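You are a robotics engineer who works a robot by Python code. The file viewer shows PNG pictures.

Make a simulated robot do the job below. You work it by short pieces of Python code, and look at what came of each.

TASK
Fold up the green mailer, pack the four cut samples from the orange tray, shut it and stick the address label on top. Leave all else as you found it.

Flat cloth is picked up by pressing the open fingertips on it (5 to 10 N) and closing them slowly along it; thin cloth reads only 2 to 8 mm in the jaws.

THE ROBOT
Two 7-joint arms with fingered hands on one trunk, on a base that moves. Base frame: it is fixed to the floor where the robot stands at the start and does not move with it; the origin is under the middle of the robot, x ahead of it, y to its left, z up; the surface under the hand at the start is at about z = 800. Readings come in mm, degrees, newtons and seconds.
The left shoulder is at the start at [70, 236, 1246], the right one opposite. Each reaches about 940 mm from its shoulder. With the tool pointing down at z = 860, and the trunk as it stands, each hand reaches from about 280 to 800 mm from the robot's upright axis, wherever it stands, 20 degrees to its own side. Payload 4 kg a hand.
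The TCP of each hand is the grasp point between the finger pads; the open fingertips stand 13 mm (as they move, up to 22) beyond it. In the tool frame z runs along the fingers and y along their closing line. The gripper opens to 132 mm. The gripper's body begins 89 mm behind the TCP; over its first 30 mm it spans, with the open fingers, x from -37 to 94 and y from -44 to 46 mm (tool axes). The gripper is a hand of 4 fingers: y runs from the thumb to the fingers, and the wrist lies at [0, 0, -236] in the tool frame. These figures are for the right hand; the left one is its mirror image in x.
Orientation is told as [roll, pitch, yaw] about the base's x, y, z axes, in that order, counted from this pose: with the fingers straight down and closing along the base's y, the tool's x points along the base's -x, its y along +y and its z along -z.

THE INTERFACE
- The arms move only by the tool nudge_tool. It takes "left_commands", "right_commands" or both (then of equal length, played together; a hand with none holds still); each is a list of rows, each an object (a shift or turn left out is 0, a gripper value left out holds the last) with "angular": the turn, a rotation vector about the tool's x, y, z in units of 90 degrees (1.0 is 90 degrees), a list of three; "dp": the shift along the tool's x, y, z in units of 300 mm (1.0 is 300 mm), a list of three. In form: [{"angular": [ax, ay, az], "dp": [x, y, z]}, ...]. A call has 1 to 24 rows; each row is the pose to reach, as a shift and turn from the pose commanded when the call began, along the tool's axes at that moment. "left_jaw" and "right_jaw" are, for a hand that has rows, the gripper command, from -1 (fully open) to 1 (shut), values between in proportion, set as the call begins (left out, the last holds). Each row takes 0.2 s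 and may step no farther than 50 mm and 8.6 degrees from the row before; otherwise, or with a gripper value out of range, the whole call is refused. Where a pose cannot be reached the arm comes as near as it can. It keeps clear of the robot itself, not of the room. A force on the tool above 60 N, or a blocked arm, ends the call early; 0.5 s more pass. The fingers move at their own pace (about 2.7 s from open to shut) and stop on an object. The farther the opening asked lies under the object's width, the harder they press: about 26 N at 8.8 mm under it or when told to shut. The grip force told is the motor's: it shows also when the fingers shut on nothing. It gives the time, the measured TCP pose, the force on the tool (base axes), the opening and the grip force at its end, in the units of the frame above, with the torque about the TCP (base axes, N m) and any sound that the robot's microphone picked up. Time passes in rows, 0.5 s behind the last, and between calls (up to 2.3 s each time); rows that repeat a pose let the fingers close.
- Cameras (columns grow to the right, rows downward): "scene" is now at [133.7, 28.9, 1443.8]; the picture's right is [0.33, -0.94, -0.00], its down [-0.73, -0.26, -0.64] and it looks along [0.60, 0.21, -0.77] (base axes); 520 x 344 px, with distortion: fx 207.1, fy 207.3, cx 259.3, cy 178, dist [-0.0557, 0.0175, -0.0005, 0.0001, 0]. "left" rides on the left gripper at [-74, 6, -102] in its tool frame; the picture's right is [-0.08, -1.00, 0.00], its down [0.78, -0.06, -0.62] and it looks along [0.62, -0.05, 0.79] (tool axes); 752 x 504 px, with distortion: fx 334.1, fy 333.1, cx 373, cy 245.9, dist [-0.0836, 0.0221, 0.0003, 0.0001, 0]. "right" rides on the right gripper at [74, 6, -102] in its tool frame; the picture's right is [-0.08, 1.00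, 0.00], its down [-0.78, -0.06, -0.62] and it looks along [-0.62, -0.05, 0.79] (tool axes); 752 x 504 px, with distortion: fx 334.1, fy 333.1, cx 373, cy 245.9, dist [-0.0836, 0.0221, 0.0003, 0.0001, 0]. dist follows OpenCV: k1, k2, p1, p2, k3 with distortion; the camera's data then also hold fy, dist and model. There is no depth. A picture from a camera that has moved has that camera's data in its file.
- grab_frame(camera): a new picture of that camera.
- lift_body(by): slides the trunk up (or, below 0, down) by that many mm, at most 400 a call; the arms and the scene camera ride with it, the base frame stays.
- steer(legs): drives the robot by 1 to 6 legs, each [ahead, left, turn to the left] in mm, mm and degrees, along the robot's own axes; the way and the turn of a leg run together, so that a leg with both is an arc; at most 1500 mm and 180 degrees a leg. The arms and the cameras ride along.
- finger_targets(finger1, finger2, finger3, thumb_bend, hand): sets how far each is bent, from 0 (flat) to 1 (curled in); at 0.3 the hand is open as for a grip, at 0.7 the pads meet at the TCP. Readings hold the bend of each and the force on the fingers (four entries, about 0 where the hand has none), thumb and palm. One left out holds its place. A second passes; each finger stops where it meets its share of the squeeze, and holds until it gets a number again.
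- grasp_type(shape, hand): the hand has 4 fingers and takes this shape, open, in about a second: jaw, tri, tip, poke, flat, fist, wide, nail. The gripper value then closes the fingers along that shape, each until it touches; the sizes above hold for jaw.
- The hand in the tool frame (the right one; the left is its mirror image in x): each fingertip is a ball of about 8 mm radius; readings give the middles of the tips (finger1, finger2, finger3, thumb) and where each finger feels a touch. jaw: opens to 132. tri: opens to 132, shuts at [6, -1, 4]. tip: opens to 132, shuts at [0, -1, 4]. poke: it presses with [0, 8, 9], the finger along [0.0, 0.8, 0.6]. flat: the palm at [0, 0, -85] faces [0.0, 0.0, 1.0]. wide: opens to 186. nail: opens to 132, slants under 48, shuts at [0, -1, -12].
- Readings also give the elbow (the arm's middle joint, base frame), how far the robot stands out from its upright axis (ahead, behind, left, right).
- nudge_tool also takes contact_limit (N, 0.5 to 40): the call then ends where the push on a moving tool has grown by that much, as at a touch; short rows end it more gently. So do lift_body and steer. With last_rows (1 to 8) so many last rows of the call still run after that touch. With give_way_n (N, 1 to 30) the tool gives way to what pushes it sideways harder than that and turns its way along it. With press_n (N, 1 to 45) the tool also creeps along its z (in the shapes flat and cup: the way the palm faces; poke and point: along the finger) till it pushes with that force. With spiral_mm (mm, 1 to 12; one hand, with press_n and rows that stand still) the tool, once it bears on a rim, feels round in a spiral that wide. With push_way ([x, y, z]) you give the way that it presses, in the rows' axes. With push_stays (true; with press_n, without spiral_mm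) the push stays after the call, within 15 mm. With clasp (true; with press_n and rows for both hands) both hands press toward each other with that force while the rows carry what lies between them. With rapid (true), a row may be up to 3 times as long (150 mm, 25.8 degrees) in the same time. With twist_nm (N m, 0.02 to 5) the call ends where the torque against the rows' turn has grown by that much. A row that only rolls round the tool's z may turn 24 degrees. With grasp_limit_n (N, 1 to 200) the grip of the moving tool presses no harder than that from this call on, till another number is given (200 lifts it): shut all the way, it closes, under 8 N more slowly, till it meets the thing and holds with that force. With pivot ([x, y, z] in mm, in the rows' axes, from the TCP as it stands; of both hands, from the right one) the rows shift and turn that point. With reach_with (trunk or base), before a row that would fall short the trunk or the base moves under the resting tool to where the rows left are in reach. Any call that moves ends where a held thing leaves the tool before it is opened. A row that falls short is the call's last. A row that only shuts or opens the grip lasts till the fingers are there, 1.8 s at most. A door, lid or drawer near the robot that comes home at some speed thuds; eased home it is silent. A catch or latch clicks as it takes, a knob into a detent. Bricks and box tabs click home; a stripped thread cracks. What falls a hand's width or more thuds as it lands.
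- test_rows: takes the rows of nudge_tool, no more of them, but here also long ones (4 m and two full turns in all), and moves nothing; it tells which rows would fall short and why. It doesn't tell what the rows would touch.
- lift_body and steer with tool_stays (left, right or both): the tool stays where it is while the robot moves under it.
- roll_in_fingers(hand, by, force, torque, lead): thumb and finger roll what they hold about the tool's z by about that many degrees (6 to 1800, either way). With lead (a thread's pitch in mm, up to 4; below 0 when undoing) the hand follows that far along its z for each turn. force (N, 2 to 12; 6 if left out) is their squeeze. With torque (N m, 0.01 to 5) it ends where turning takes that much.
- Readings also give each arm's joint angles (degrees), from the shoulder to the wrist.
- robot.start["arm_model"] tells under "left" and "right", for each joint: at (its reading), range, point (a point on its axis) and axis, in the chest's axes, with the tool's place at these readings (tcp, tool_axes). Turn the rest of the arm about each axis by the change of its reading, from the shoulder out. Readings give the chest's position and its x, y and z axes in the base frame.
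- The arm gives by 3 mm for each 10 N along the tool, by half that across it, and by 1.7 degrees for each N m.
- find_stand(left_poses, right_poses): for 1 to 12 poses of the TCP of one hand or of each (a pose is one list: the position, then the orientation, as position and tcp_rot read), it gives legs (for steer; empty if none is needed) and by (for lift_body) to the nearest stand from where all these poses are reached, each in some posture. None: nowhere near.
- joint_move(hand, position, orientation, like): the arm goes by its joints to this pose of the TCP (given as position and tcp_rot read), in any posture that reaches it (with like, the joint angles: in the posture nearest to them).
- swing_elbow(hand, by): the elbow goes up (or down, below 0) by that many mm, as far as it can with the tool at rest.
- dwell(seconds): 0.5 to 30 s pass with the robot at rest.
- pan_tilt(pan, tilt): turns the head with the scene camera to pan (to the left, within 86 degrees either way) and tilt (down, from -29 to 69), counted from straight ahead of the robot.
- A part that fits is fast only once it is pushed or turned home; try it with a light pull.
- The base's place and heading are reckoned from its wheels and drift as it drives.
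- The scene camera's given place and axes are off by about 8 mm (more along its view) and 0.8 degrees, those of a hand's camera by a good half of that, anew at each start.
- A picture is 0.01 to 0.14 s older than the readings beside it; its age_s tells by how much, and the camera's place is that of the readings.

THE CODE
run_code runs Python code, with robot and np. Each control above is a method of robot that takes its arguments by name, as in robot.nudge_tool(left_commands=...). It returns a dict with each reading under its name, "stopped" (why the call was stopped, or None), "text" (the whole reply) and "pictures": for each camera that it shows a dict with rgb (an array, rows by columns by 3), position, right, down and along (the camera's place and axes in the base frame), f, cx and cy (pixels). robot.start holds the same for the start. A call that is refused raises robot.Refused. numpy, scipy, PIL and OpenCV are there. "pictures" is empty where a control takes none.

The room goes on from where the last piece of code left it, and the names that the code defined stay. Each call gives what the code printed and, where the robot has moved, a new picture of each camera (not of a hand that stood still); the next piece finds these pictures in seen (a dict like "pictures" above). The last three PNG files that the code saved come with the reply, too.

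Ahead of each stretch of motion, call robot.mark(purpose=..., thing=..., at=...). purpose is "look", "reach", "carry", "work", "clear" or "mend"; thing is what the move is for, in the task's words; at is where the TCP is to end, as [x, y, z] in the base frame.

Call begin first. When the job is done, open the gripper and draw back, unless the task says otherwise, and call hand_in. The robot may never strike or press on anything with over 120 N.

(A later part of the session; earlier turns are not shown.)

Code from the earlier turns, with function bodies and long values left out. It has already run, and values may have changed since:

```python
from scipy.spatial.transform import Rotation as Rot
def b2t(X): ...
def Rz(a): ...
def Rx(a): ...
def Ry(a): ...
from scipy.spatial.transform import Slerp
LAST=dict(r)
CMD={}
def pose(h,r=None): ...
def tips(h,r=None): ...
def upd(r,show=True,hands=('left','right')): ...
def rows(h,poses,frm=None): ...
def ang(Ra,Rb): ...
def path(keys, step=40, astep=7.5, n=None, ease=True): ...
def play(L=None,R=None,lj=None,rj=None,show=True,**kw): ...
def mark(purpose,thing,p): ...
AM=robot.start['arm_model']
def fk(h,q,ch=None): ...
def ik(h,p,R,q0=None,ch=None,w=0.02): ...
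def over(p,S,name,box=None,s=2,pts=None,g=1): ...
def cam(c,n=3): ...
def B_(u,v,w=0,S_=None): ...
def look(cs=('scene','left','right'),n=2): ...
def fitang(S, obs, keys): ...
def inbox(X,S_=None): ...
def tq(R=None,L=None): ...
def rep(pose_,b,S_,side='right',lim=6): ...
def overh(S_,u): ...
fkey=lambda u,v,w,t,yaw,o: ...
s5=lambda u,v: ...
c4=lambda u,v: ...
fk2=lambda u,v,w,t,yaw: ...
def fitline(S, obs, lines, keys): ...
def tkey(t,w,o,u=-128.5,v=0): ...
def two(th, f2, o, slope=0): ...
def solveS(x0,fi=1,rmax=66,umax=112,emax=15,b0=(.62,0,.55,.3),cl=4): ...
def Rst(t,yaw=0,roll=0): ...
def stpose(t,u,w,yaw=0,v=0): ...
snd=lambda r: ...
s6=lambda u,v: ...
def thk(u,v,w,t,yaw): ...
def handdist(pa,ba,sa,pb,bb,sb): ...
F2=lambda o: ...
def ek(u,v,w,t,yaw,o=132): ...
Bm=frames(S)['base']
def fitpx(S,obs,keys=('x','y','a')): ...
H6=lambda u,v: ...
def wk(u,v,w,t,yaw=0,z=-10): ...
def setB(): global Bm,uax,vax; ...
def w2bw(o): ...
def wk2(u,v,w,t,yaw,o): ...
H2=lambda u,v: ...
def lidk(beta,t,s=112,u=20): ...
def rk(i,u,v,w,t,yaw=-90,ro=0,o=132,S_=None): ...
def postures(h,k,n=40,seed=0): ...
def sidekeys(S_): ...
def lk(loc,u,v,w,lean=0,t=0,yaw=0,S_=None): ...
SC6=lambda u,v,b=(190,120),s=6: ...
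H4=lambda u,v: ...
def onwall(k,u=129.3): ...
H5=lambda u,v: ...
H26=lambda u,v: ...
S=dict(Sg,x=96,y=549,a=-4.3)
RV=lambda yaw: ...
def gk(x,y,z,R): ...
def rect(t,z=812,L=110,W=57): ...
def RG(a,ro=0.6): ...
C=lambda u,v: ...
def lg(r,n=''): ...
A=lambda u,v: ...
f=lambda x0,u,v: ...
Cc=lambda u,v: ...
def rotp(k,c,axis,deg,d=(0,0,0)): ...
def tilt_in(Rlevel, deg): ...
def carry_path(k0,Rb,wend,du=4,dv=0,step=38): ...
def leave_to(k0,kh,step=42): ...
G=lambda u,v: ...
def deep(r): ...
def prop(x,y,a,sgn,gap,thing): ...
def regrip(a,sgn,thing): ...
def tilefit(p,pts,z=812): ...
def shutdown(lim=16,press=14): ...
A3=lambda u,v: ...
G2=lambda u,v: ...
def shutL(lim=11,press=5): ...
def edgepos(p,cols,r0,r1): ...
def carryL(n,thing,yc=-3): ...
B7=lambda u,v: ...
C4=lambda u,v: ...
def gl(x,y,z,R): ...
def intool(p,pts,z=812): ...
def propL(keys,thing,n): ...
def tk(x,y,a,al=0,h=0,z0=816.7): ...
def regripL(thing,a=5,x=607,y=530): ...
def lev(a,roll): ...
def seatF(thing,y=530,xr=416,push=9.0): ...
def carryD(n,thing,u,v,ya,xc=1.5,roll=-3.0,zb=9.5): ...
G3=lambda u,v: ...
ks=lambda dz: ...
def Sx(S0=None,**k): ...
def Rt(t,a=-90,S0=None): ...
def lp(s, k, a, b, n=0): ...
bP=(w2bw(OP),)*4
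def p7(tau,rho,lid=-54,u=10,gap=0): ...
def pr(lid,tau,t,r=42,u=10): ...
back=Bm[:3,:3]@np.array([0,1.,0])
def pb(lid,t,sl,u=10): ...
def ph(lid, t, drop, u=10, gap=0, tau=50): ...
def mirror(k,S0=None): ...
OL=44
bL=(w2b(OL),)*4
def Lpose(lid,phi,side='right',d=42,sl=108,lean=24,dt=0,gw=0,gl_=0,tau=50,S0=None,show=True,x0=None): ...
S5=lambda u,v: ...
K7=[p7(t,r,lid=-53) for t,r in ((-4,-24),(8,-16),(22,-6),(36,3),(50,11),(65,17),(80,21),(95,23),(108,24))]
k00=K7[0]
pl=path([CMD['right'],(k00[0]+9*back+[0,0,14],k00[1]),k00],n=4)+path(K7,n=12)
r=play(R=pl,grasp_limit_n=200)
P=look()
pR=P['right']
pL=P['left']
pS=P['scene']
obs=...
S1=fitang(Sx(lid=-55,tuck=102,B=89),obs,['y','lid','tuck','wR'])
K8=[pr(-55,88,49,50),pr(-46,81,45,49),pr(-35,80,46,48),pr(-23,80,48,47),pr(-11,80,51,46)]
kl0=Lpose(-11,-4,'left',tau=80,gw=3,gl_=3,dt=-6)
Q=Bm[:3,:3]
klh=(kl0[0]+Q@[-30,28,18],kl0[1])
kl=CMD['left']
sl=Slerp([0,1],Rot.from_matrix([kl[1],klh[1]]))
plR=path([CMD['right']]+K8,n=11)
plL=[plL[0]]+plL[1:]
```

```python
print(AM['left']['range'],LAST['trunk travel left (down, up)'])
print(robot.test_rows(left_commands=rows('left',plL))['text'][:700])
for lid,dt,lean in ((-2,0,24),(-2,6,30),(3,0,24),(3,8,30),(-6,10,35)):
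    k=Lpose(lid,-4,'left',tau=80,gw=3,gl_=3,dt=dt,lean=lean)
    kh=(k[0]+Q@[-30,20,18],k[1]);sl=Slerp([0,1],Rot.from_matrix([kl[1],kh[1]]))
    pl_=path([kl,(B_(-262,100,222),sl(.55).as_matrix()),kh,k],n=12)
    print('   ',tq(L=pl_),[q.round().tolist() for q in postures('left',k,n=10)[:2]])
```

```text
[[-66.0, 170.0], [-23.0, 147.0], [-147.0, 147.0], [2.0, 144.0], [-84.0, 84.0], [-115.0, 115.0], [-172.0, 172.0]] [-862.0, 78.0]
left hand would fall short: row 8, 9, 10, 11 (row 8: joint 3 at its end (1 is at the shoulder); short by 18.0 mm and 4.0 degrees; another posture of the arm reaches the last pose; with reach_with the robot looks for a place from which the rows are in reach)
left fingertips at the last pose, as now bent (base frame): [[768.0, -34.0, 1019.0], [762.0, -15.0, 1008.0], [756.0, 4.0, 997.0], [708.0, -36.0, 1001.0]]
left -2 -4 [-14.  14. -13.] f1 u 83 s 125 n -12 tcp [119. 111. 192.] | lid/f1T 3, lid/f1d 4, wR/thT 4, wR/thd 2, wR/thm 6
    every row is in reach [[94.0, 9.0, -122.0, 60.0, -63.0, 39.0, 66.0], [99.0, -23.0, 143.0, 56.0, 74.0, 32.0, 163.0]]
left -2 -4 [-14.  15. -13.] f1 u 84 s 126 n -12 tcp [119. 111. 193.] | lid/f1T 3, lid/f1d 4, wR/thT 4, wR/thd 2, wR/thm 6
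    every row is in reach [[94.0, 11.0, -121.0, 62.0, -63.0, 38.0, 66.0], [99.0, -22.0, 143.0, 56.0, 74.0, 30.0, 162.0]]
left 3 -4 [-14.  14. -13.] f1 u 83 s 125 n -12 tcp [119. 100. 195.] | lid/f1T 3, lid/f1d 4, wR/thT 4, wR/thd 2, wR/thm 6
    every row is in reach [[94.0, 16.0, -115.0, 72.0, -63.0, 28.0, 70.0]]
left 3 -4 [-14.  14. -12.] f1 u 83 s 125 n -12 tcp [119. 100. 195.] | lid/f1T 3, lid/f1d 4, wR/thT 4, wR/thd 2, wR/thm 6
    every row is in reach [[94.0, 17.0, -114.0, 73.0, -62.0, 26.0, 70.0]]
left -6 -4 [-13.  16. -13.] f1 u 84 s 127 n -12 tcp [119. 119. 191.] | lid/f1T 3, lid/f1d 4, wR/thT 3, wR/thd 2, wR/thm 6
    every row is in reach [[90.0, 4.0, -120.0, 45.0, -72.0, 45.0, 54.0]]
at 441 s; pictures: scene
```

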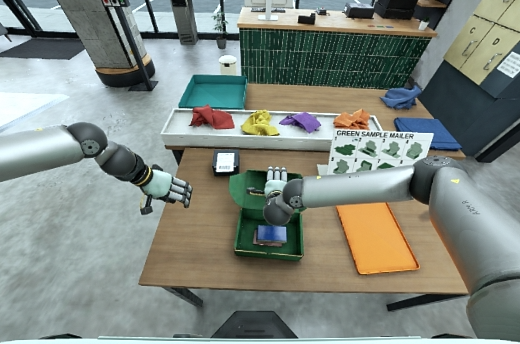

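```python
K8=[pr(-55,88,49,50),pr(-45,81,45,49),pr(-32,80,46,48),pr(-18,81,49,47),pr(-3,82,54,46)]
kl0=Lpose(-3,-4,'left',tau=80,gw=3,gl_=3)
klh=(kl0[0]+Q@[-26,24,16],kl0[1]);sl=Slerp([0,1],Rot.from_matrix([kl[1],klh[1]]))
plR=path([CMD['right']]+K8,n=12)
plL=path([kl,(B_(-268,95,220),sl(.5).as_matrix()),(B_(-205,138,216),sl(.88).as_matrix()),klh],n=12)
for i,(a_,b_) in enumerate(zip(plR,plL)):
    j=np.argmin([np.linalg.norm(a_[0]-k[0]) for k in K8]);li=np.interp(-inbox(a_[0],S)[1],[-inbox(k[0],S)[1] for k in K8],[-55,-45,-32,-18,-3])
    print(i,round(li),inbox(b_[0],S).round(),rep(b_,bL,Sx(lid=li-8,tuck=80),'left',lim=18),handdist(a_,bP,'right',b_,bL,'left')[0])
t=tq(R=plR,L=plL);print(t)
if t.startswith('every'):
    mark('work','lid of the green mailer',K8[-1][0])
    r=play(R=plR,L=plL,lj=1-2*OL/132);print(r.get('right_touch'))
    P=look();S1=Sx(lid=-3,tuck=82)
    over(P['right'],S1,'b.png',None,1.6,g=0.8);over(P['scene'],S1,'c.png',(190,100,370,280),5);over(P['left'],S1,'a.png',None,1.6,g=0.8)
```

```text
-55 88 49 n -11 [ 10. 151. 177.] tuck/f1T 2, tuck/f1d 0, tuck/f1m 4, tuck/f2T 2, tuck/f2d 0, tuck/f2m 4, tuck/f3T 2, tuck/f3d -0, tuck/f3m 4
-45 81 45 n -10 [ 10. 129. 197.] tuck/f1T 0, tuck/f1d 0, tuck/f1m 5, tuck/f2T 0, tuck/f2d 0, tuck/f2m 5, tuck/f3T 0, tuck/f3d 0, tuck/f3m 5
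-32 80 46 n -10 [ 10.  94. 212.] tuck/f1T -0, tuck/f1d 1, tuck/f2T -0, tuck/f2d 1, tuck/f3T -0, tuck/f3d 1
-18 81 49 n -9 [ 10.  54. 217.] tuck/f1T -0, tuck/f1d 2, tuck/f2T 0, tuck/f2d 2, tuck/f3T 0, tuck/f3d 2
-3 82 54 n -9 [ 10.  12. 210.] tuck/f1T 0, tuck/f1d 3, tuck/f2T 0, tuck/f2d 3, tuck/f3T 0, tuck/f3d 3
left -3 -4 [-14.  14. -13.] f1 u 83 s 125 n -12 tcp [119. 113. 192.] | lid/f1T 3, lid/f1d 4, wR/thT 4, wR/thd 2, wR/thm 6
0 -55 [-300.   38.  205.]  170
1 -55 [-295.   53.  211.]  163
2 -54 [-287.   69.  216.]  154
3 -49 [-277.   84.  219.]  141
4 -42 [-265.   99.  220.]  133
5 -36 [-250.  114.  219.]  130
6 -30 [-232.  128.  218.]  135
7 -24 [-213.  137.  217.]  140
8 -18 [-194.  139.  215.]  128
9 -12 [-176.  139.  213.] wL/f1T 12, wL/f1d 16, wL/f2T 16 118
10 -7 [-160.  139.  210.] lid/f1T 8, lid/f1d 6, tuck/f1T 13, tuck/f1d 10, wL/f1T 3, wL/f1d 8, wL/thT 13 112
11 -3 [-145.  137.  208.] lid/f1T 6, lid/f1d 6, tuck/f1T 9, tuck/f1d 8, wL/f1T 6, wL/f1d 9, wL/thT 10, wL/thd 12 108
every row is in reach
t 444.6 stopped: None
   right_touch [[23.3, 41.3, 7.1], [-0.2, 40.4, 7.5], [-22.7, 41.3, 7.2], None]
   left joints allow a turn about the tool's z of [250.0, -130.0]
   right joints allow a turn about the tool's z of [40.0, -310.0]
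  left [ -36.7  693.4 1012.4] z [ 22. -29. -93.] y [96. 22. 15.] F [0.1 0.7 0.2] M [ 2. -1.  2.] w 43.6 g 0.0 ff [0.0, 0.0, 0.1, 0.0, 0.0, 0.0] q [  93.    6. -120.   47.  -74.   43.   53.]
  right [ 110.   555.6 1014.4] z [  6.  81. -58.] y [ 5. 58. 81.] F [-0.4 -0.6  1.6] M [0. 2. 1.] w 80.8 g 0.1 ff [0.6, 0.3, 0.4, 0.0, 0.0, 0.1] q [  28.   26.  -63.  127.  -68. -105.  136.]
[[23.3, 41.3, 7.1], [-0.2, 40.4, 7.5], [-22.7, 41.3, 7.2], None]
at 445 s; pictures: scene, right, left, b.png, c.png, a.png
```

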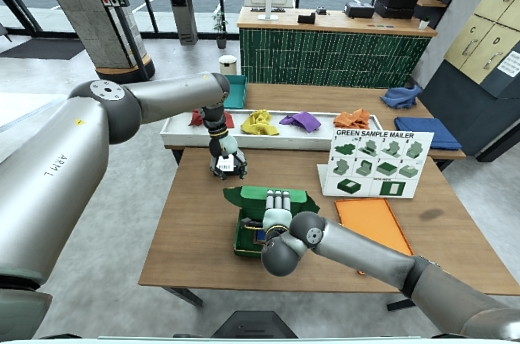

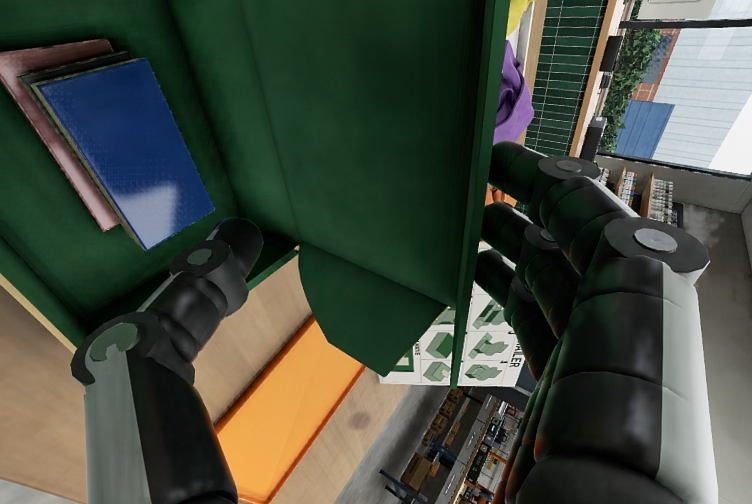

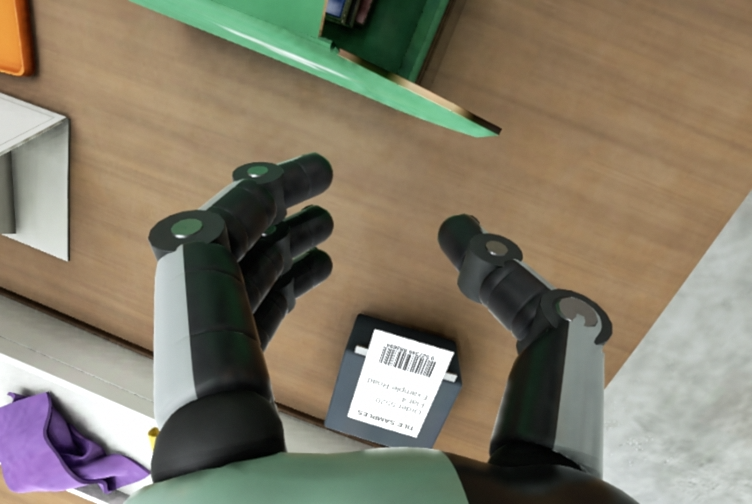

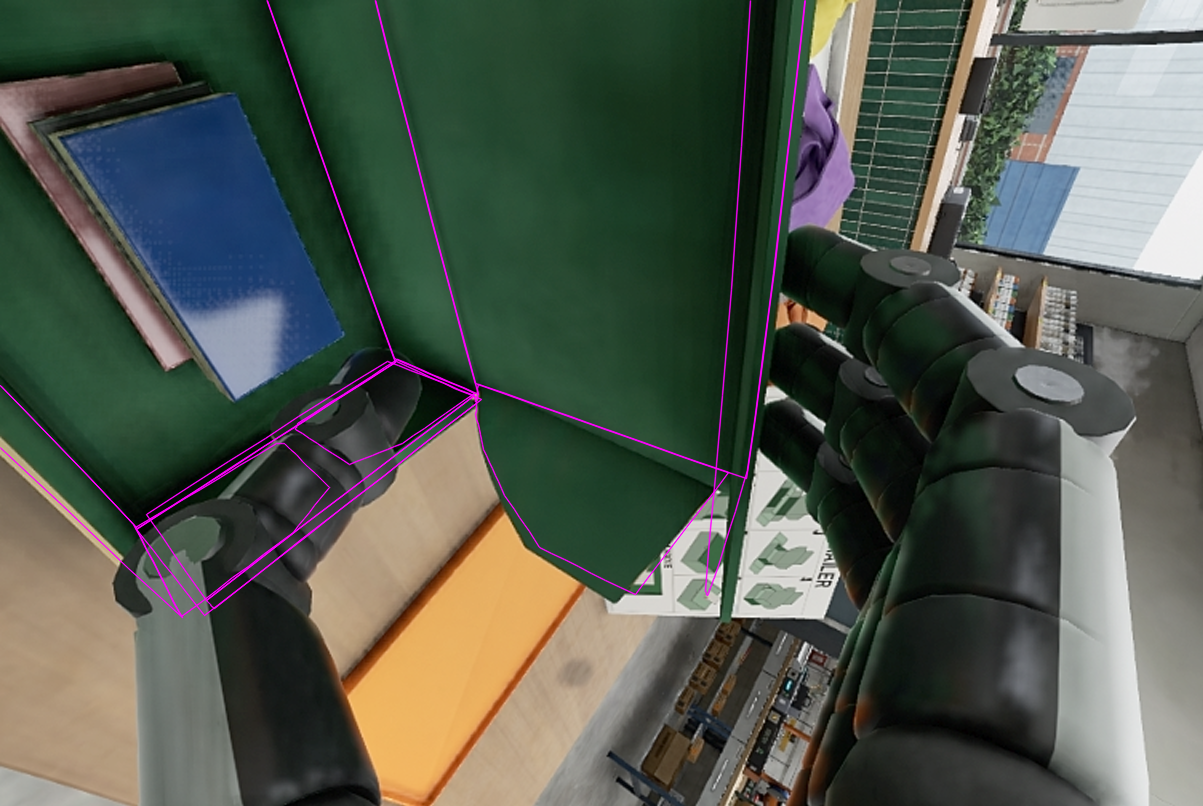

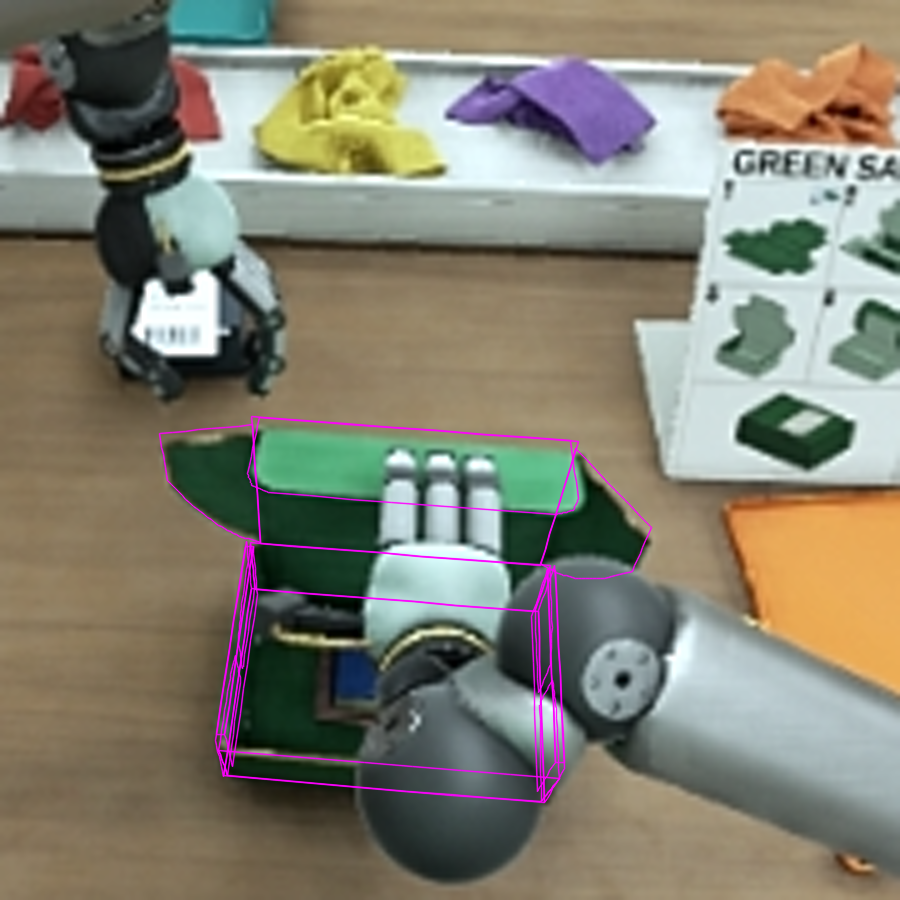

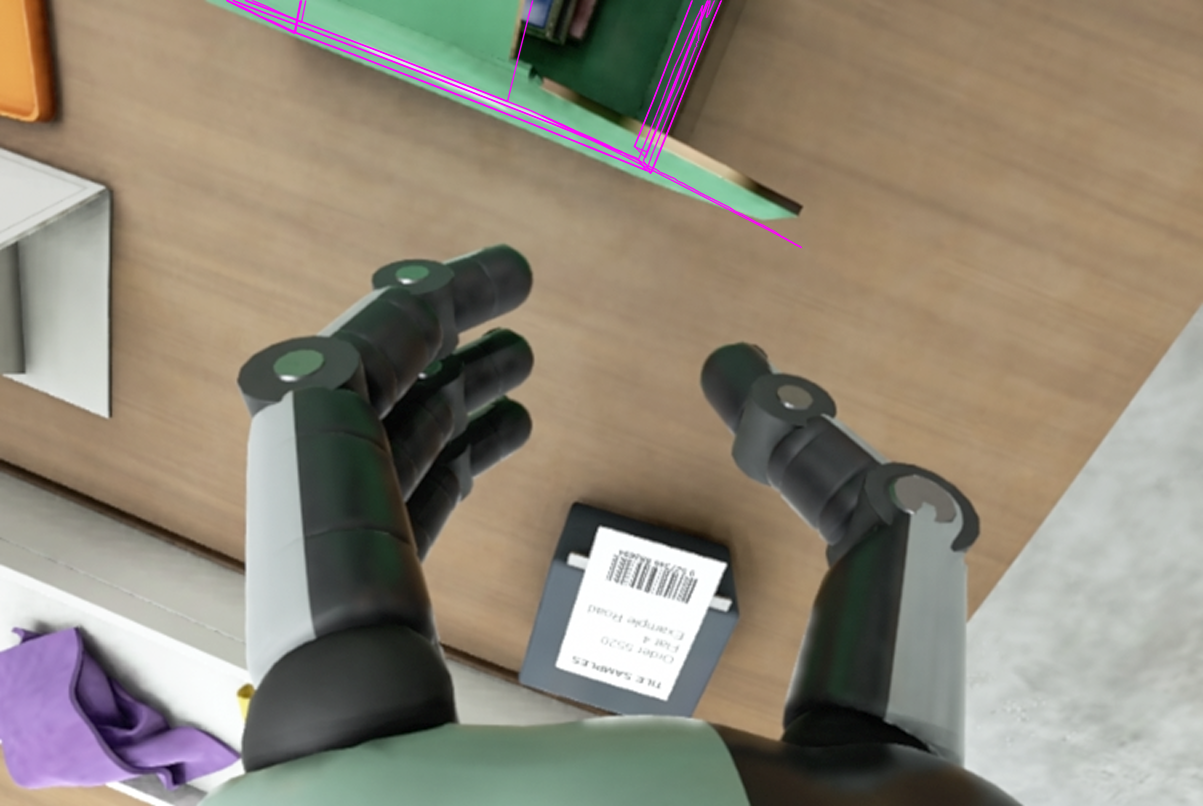

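```python
Plab=cam('left',4);PlabS=cam('scene',4)
pR=P['right'];pL=P['left'];pS=P['scene'];S5=lambda u,v:(190+(u+.5)/5-.5,100+(v+.5)/5-.5)
obs=[(pR,'wR',(108,296),H6(715,487)),(pR,'tuck',(99,367),H6(725,618)),(pR,'wR',(174.5,273),H6(618,602)),(pR,'wR',(174.5,219),H6(527,547)),(pR,'B',(108,153),H6(480,388)),(pS,'wL',(-174.5,273),S5(163,441)),(pS,'wR',(174.5,273),S5(650,537)),(pL,'wL',(-174.5,273),H6(801,211)),(pL,'wL',(-108,296),H6(540,82))]
S1=fitang(Sx(lid=0,tuck=76),obs,['x','y','a','lid','tuck','wR','wL'])
over(pR,S1,'b.png',None,1.6,g=0.7);over(pL,S1,'a.png',(100,0,560,200),2.6,g=0.7)
```

```text
{'x': 99.5, 'y': 549.0, 'a': -4.2, 'lid': 0.5, 'tuck': 71.2, 'wR': 45.8, 'wL': -1.3} [ 4.6 -1.2 -0.5  2.2  0.9  1.8  0.3  2.   0.5 -2.7 -0.4  0.2 -0.2  0.7  2.6  1.4 -2.1 -0.5]
at 445 s; pictures: b.png, a.png
```

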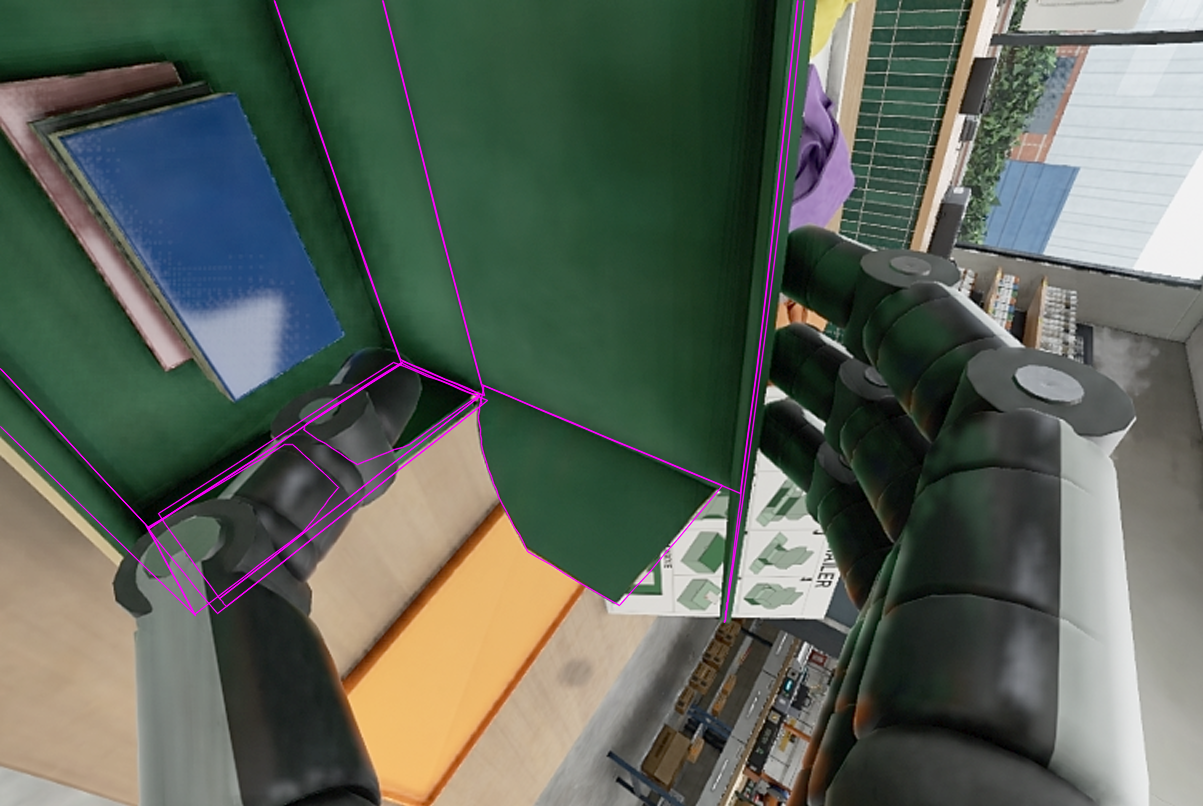

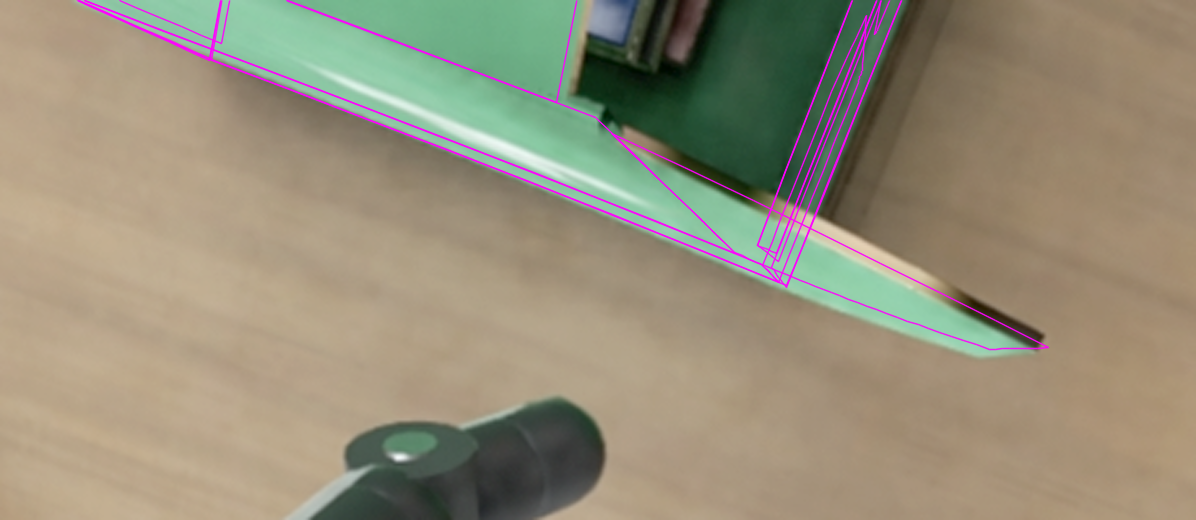

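```python
S.update(x=97.5,y=547,a=-4.2,lid=0,tuck=73,wR=44,wL=-2);setB();Q=Bm[:3,:3]
def RB(t,lean,a,S0=None): return Rz((S0 or S)['a'])@Rx(t)@Ry(lean)@RV(a)
kl1=Lpose(0.5,2,'left',tau=45)
kr1=Lpose(0.5,44,'right',tau=45,gw=6,gl_=4)
k0=CMD['right'];k1=(k0[0]+Q@[3,8,28],RB(50,0,-90))
keys=[k1,(B_(75,28,256),RB(36,6,-82)),(B_(135,70,256),RB(14,18,-62)),(kr1[0]+Q@[9,5,32],kr1[1]),kr1]
plB=path(keys,step=36)
for k in [k1]+plB: print(inbox(k[0],S).round(),[rep(k,bL,Sx(lid=0,tuck=t),lim=7) for t in (38,55)],handdist(k,bL,'right',kl1,bL,'left')[0])
plA_L=path([CMD['left'],(kl1[0]+Q@[-3,7,2],kl1[1]),kl1],n=4)
for k in plA_L: print(inbox(k[0],S).round(),rep(k,bL,S,'left',lim=5))
print(tq(R=[k0]*3+path([k0,k1],n=2)+plB,L=plA_L+[kl1]*(1+len(plB))))
```

```text
left 0.5 2 [-15.  17. -19.] f1 u 86 s 128 n -9 tcp [121. 100. 194.] | lid/f1T -0, lid/f1d 2, wR/thT 1, wR/thd 0, wR/thm 7
right 0.5 44 [-47.  20.  -1.] f1 u 93 s 128 n -13 tcp [131.  86. 195.] | lid/f1T 4, lid/f1d 6, wR/thT 6, wR/thd 7
[ 12.  19. 238.] ['tuck/f1T 1, tuck/f1d -8, tuck/f1m 0, tuck/f2T 1, tuck/f2d -8, tuck/f2m 0, tuck/f3T 1, tuck/f3d -8, tuck/f3m 0', 'tuck/f1T -6, tuck/f1d -3, tuck/f2T -6, tuck/f2d -3, tuck/f3T -6, tuck/f3d -3'] 76
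[ 35.  21. 246.] ['tuck/f1T -4, tuck/f1d -9, tuck/f1m 4, tuck/f2T -6, tuck/f2d -10, tuck/f2m 3, tuck/f3T -7, tuck/f3d -10, tuck/f3m 3', 'tuck/f1T 1, tuck/f1d 4, tuck/f2T 1, tuck/f2d 5, tuck/f3T 2, tuck/f3d 6'] 93
[ 60.  25. 254.] ['tuck/f1T -8, tuck/f1d -6, tuck/f2T -6, tuck/f2d -3, tuck/f3T -4, tuck/f3d -1', ''] 113
[ 82.  30. 256.] ['tuck/f1T -5, tuck/f1d -2, tuck/f2T -2, tuck/f2d 2, tuck/f3T 2, tuck/f3d 5', ''] 129
[103.  40. 256.] ['tuck/f1T -0, tuck/f1d 4, tuck/f2T 5', ''] 144
[122.  53. 256.] ['', ''] 157
[133.  67. 256.] ['', ''] 165
[137.  78. 253.] ['', ''] 165
[139.  88. 239.] ['', ''] 164
[139.  90. 222.] ['', ''] 162
[131.  86. 195.] ['lid/f1T 3, lid/f1d 5, wR/thT 6, wR/thd 6', 'lid/f1T 3, lid/f1d 5, wR/thT 6, wR/thd 6'] 153
[-139.  129.  204.] 
[-132.  119.  200.] 
[-125.  109.  196.] wL/thd 5
[-121.  100.  194.] lid/f1T -1, lid/f1d 1, wL/thT -3, wL/thd -4, wL/thm 3
right hand would fall short: row 11, 12, 13, 14, 15 (row 11: joint 6 at its end (1 is at the shoulder); short by 11.0 mm and 5.0 degrees; another posture of the arm reach
at 445 s; pictures: scene
```

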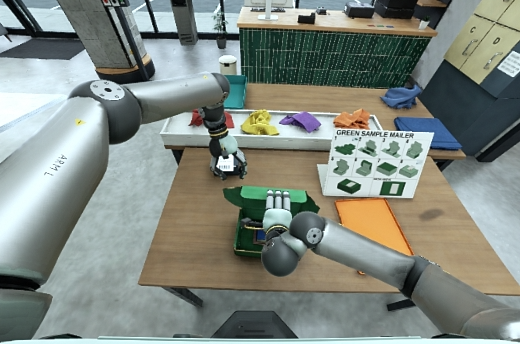

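```python
k1=(k0[0]+Q@[3,12,44],RB(48,0,-90))
V=[[(B_(70,40,276),RB(36,6,-88)),(B_(135,78,268),RB(14,22,-70))],
   [(B_(70,45,276),RB(44,14,-80)),(B_(140,85,268),RB(26,30,-60))],
   [(B_(60,50,278),RB(28,0,-90)),(B_(130,88,268),RB(4,10,-75))],
   [(B_(80,45,276),RB(44,10,-65)),(B_(145,85,268),RB(24,24,-42))]]
for v_ in V:
    keys=[k1]+v_+[(kr1[0]+Q@[9,5,32],kr1[1]),kr1];pl_=path([k0,k1],n=2)+path(keys,step=36)
    print(len(pl_),tq(R=pl_))
for dt,lean in ((0,24),(10,30),(15,35)):
    k=Lpose(0.5,44,'right',tau=45,gw=6,gl_=4,dt=dt,lean=lean);print([q.round().tolist() for q in postures('right',k,n=16)[:3]])
print(LAST['right_elbow'],b2t(LAST['right_elbow']),b2t(LAST['left_elbow']))
```

```text
12 right hand would fall short: row 7, 8, 9, 10, 11, 12 (row 7: joint 6 at its end (1 is at the shoulder); short by 9.0 mm and 4.0 degrees; another posture of the arm reache
13 right hand would fall short: row 8, 9, 10, 11, 12, 13 (row 8: the arm would meet the robot's body; short by 7.0 mm and 4.0 degrees; another posture of the arm reaches the
14 right hand would fall short: row 6, 7, 8, 9, 10, 11, 12, 13, 14 (row 6: the arm would meet the robot's body; short by 23.0 mm and 7.0 degrees; another posture of the arm 
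15 right hand would fall short: row 10, 11, 12, 13, 14, 15 (row 10: joint 6 at its end (1 is at the shoulder); short by 4.0 mm and 3.0 degrees; another posture of the arm re
right 0.5 44 [-47.  20.  -1.] f1 u 93 s 128 n -13 tcp [131.  86. 195.] | lid/f1T 4, lid/f1d 6, wR/thT 6, wR/thd 7
[[87.0, 48.0, -101.0, 98.0, -61.0, 9.0, 102.0], [74.0, 48.0, -82.0, 96.0, -72.0, 3.0, 97.0], [111.0, -21.0, 142.0, 97.0, 64.0, 7.0, 162.0]]
right 0.5 44 [-50.  19.   6.] f1 u 94 s 130 n -13 tcp [131.  85. 197.] | lid/f1T 4, lid/f1d 5, wR/thT 6, wR/thd 6
[[85.0, 51.0, -99.0, 105.0, -59.0, -1.0, 105.0], [68.0, 51.0, -75.0, 103.0, -72.0, -7.0, 100.0], [115.0, -22.0, 145.0, 105.0, 57.0, 0.0, 158.0]]
right 0.5 44 [-51.  18.   9.] f1 u 95 s 131 n -13 tcp [132.  85. 198.] | lid/f1T 4, lid/f1d 5, wR/thT 6, wR/thd 6
[[84.0, 52.0, -98.0, 107.0, -59.0, -5.0, 106.0], [68.0, 52.0, -76.0, 106.0, -70.0, -10.0, 101.0], [116.0, -23.0, 147.0, 108.0, 55.0, -3.0, 157.0]]
[1231.7, -353.5, 1105.8] [ 412.   323.7 1105.8] [-195.8  503.3 1386.4]
at 445 s; pictures: scene
```

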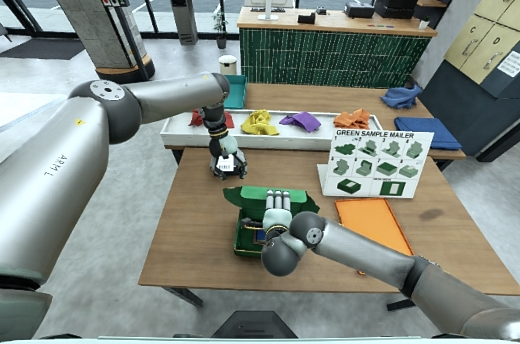

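```python
def selfmotion(h,k,q0,dirn=1,n=30):
    rg=np.array(AM[h]['range']);q,e=ik(h,*k,q0=q0,w=0.3);out=[]
    def res(q):
        a,b,_=fk(h,q);return np.r_[a-k[0],Rot.from_matrix(b.T@k[1]).as_rotvec()*300]
    prev=None
    for i in range(n):
        r0=res(q);J=np.array([(res(q+1e-3*e)-r0)/1e-3 for e in np.eye(7)]).T
        q=q-np.linalg.pinv(J)@r0;nv=np.linalg.svd(J)[2][-1]
        if prev is None: nv*=np.sign(nv[0])*dirn
        else: nv*=np.sign(nv@prev)
        prev=nv
        if i%3==0: print(q.round(),'LIM' if ((q<rg[:,0])|(q>rg[:,1])).any() else '',np.round(fk(h,q)[2][3]) if np.ndim(fk(h,q)[2])>1 else np.round(fk(h,q)[2]))
        q=q+5*nv
q0=np.array(LAST['right_joint angles'],float)
print(AM['right']['range'])
selfmotion('right',k1,q0);print()
km=(B_(75,42,276),RB(38,6,-80));selfmotion('right',km,q0)
```

```text
[[-66.0, 170.0], [-23.0, 147.0], [-147.0, 147.0], [2.0, 144.0], [-84.0, 84.0], [-115.0, 115.0], [-172.0, 172.0]]
[  16.   17.  -42.  130.  -56. -104.  102.]  [ 368.  275. 1064.]
[  20.   22.  -48.  131.  -45. -103.   99.]  [ 395.  293. 1079.]
[  25.   26.  -55.  131.  -34. -102.   95.]  [ 416.  311. 1097.]
[  30.   29.  -62.  132.  -23. -102.   91.]  [ 433.  330. 1116.]
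[  36.   32.  -70.  132.  -12. -101.   88.]  [ 445.  348. 1136.]
[  42.   33.  -78.  132.   -1. -101.   84.]  [ 452.  367. 1157.]
[  48.   34.  -86.  132.    9. -101.   80.]  [ 455.  386. 1178.]
[  54.   34.  -94.  132.   20. -102.   77.]  [ 454.  404. 1200.]
[  60.   33. -102.  131.   30. -102.   73.]  [ 448.  423. 1222.]
[  66.   31. -110.  131.   40. -103.   70.]  [ 439.  441. 1245.]

[  -1.   -9.   -5.  136.  -44. -100.   35.]  [ 230.  183. 1040.]
[ -1.  -2. -10. 136. -33. -99.  32.]  [ 268.  184. 1035.]
[  0.   4. -16. 137. -21. -99.  29.]  [ 305.  190. 1036.]
[  2.  11. -21. 137.  -9. -98.  25.]  [ 340.  200. 1040.]
[  5.  16. -27. 137.   3. -98.  22.]  [ 372.  214. 1049.]
[  8.  22. -34. 137.  14. -98.  19.]  [ 400.  232. 1061.]
[ 13.  27. -41. 137.  25. -99.  15.]  [ 425.  252. 1076.]
[ 18.  31. -48. 136.  36. -99.  13.]  [ 445.  274. 1093.]
[  24.   34.  -56.  136.   46. -100.   10.]  [ 460.  297. 1113.]
[  31.   37.  -64.  136.   56. -101.    7.]  [ 472.  321. 1135.]
at 445 s; pictures: none, as the robot has not moved
```

```python
kr1=Lpose(0.5,44,'right',tau=45,gw=6,gl_=4,dt=10,lean=24)
V=[[(B_(70,60,285),RB(50,0,-80)),(B_(125,105,280),RB(42,6,-60)),(B_(140,100,255),RB(20,12,-50))],
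   [(B_(50,75,290),RB(52,-8,-85)),(B_(110,125,285),RB(40,-6,-65)),(B_(138,105,255),RB(16,8,-50))],
   [(B_(70,55,285),RB(54,0,-60)),(B_(130,100,280),RB(40,0,-35)),(B_(140,100,255),RB(18,8,-40))],
   [(B_(70,50,280),RB(40,-14,-70)),(B_(130,95,272),RB(14,-8,-50)),(B_(140,98,250),RB(6,10,-48))]]
for v_ in V:
    keys=[k1]+v_+[(kr1[0]+Q@[9,5,28],kr1[1]),kr1];pl_=path([k0,k1],n=2)+path(keys,step=36)
    print(len(pl_),tq(R=pl_))
```

```text
right 0.5 44 [-50.  17.   8.] f1 u 94 s 129 n -13 tcp [131.  85. 197.] | lid/f1T 4, lid/f1d 5, wR/thT 7, wR/thd 6
13 right hand would fall short: row 11, 12, 13 (row 11: joint 6 at its end (1 is at the shoulder); short by 10.0 mm and 5.0 degrees; another posture of the arm reaches the l
15 right hand would fall short: row 12, 13, 14, 15 (row 12: joint 6 at its end (1 is at the shoulder); short by 4.0 mm and 3.0 degrees; another posture of the arm reaches th
17 right hand would fall short: row 14, 15, 16, 17 (row 14: joint 6 at its end (1 is at the shoulder); short by 7.0 mm and 5.0 degrees; another posture of the arm reaches th
15 right hand would fall short: row 6, 8, 9, 10, 11, 12, 13, 14, 15 (row 6: joint 6 at its end (1 is at the shoulder); short by 6.0 mm and 2.0 degrees; another posture of th
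at 445 s; pictures: scene
```

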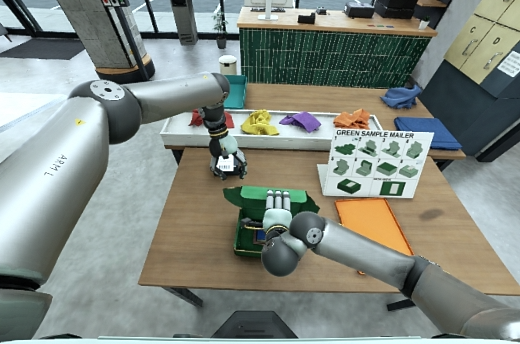

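```python
def fold_keys(side,ph0):
    ks=[];x0=None
    for lid,phi in ((1,ph0),(1.5,max(ph0+3,28)),(2,55),(3,80),(6,99)): ks.append(Lpose(lid,phi,side,tau=45,show=False,dt=(4 if side=='right' else 0)))
    return ks
def close_keys(side,S0=None,show=False):
    return [Lpose(lid,100,side,tau=45,dt=dt,show=show,S0=S0) for lid,dt in ((18,-3),(32,-8),(46,-13),(53,-15))]
KFl=fold_keys('left',2);KCl=close_keys('left',show=True)
print(robot.test_rows(left_commands=rows('left',[kl1]+KFl+KCl))['text'][:300])
for k in KCl: print([q.round().tolist() for q in postures('left',k,n=8)[:1]],[q.round().tolist() for q in postures('right',mirror(k),n=8)[:1]])
```

```text
left 18 100 [-71.  24.  -3.] f1 u 73 s 122 n -10 tcp [104.  32. 181.] | lid/f1T 0, lid/f1d 3, lid/f2T 7, wR/thT 1, wR/thd 4
left 32 100 [-70.  24.  -7.] f1 u 72 s 119 n -10 tcp [103.   9. 166.] | lid/f1T 0, lid/f1d 4, lid/f2T 7, wR/thT 0, wR/thd 4
left 46 100 [-69.  24. -11.] f1 u 71 s 116 n -10 tcp [103.  -9. 145.] | lid/f1T 0, lid/f1d 4, lid/f2T 6, wR/thT 1, wR/thd 4
left 53 100 [-69.  24. -12.] f1 u 71 s 115 n -10 tcp [103. -16. 134.] | lid/f1T 0, lid/f1d 4, lid/f2T 6, wR/thT 0, wR/thd 4
every row is in reach
left fingertips at the last pose, as now bent (base frame): [[822.0, -182.0, 957.0], [802.0, -171.0, 955.0], [782.0, -160.0, 954.0], [783.0, -210.0, 912.0]]
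[[75.0, 43.0, -94.0, 112.0, -52.0, -15.0, 125.0]] [[71.0, 59.0, -91.0, 120.0, -51.0, -16.0, 124.0]]
[[67.0, 48.0, -93.0, 121.0, -43.0, -30.0, 114.0]] [[23.0, 55.0, -42.0, 126.0, -59.0, -36.0, 103.0]]
[[8.0, 38.0, -36.0, 124.0, -45.0, -48.0, 69.0]] [[-2.0, 52.0, -30.0, 130.0, -34.0, -44.0, 71.0]]
[[-2.0, 38.0, -36.0, 125.0, -25.0, -47.0, 47.0]] [[-12.0, 51.0, -30.0, 130.0, -15.0, -42.0, 51.0]]
at 445 s; pictures: scene
```

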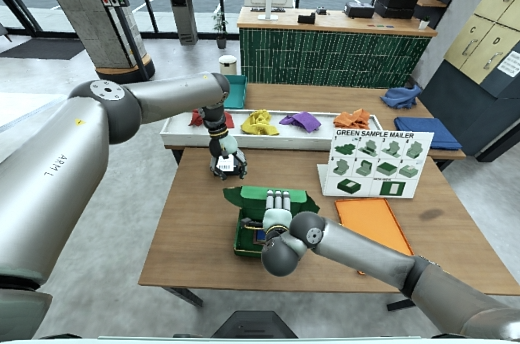

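```python
mark('reach','lid wings of the green mailer',kl1[0])
plA_R=[k0]*4+path([k0,k1],n=3,ease=False)
r=play(L=plA_L,R=plA_R);print(r.get('left_touch'))
r=robot.swing_elbow(hand='right',by=130);upd(r);print(b2t(r['right_elbow']))
keys=[k1,(B_(72,42,276),RB(36,6,-82)),(B_(135,78,266),RB(18,16,-62)),(kr1[0]+Q@[9,5,30],kr1[1]),kr1]
plB=path(keys,step=36);print(tq(R=plB))
P=look();S1=Sx(lid=0.5,tuck=42,wL=2)
over(P['right'],S1,'b.png',None,1.6,g=0.8);over(P['scene'],S1,'c.png',(190,100,370,280),5);over(P['left'],S1,'a.png',None,1.3,g=0.8)
```

```text
t 447.1 stopped: None
   left_touch [None, None, None, [-6.8, -35.2, 13.9]]
   left joints allow a turn about the tool's z of [260.0, -120.0]
   right joints allow a turn about the tool's z of [80.0, -280.0]
  left [-13.  657.8 996.7] z [ 27. -33. -90.] y [95. 26. 18.] F [ 0.5 -0.4  0.5] M [-3.  0.  1.] w 44.1 g 0.0 ff [0.1, 0.0, 0.0, 0.0, 0.5, 0.0] q [  91.   11. -114.   57.  -72.   38.   61.]
  right [ 112.   568.5 1058.5] z [  5.  74. -67.] y [ 5. 66. 75.] F [ 0.1 -0.  -0.3] M [-3.  0. -3.] w 80.1 g 0.1 ff [0.1, 0.0, 0.1, 0.0, 0.0, 0.1] q [  16.   18.  -42.  131.  -56. -104.  102.]
[None, None, None, [-6.8, -35.2, 13.9]]
t 448.9 stopped: None
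   left_touch [None, None, None, [-5.9, -34.6, 14.0]]
  left [-12.9 657.9 996.7] z [ 27. -33. -90.] y [95. 26. 18.] F [0.  1.1 0.2] M [-2. -1. -2.] w 44.4 g 0.0 ff [0.0, 0.0, 0.1, 0.1, 0.7, 0.0] q [  91.   11. -114.   57.  -72.   38.   61.]
  right [ 113.5  570.1 1057.6] z [  5.  74. -67.] y [ 5. 66. 75.] F [ 0.2 -0.   0.1] M [ 1. -1. -2.] w 80.1 g 0.1 ff [0.0, 0.0, 0.1, 0.0, 0.0, 0.1] q [  52.   34.  -91.  133.   13. -102.   80.]
[ 458.5  397.9 1194.7]
right hand would fall short: row 6, 7, 8, 9 (row 6: joint 6 at its end (1 is at the shoulder); short by 11.0 mm and 6.0 degrees; another posture of the arm reaches the la
at 449 s; pictures: scene, right, left, b.png, c.png, a.png
```

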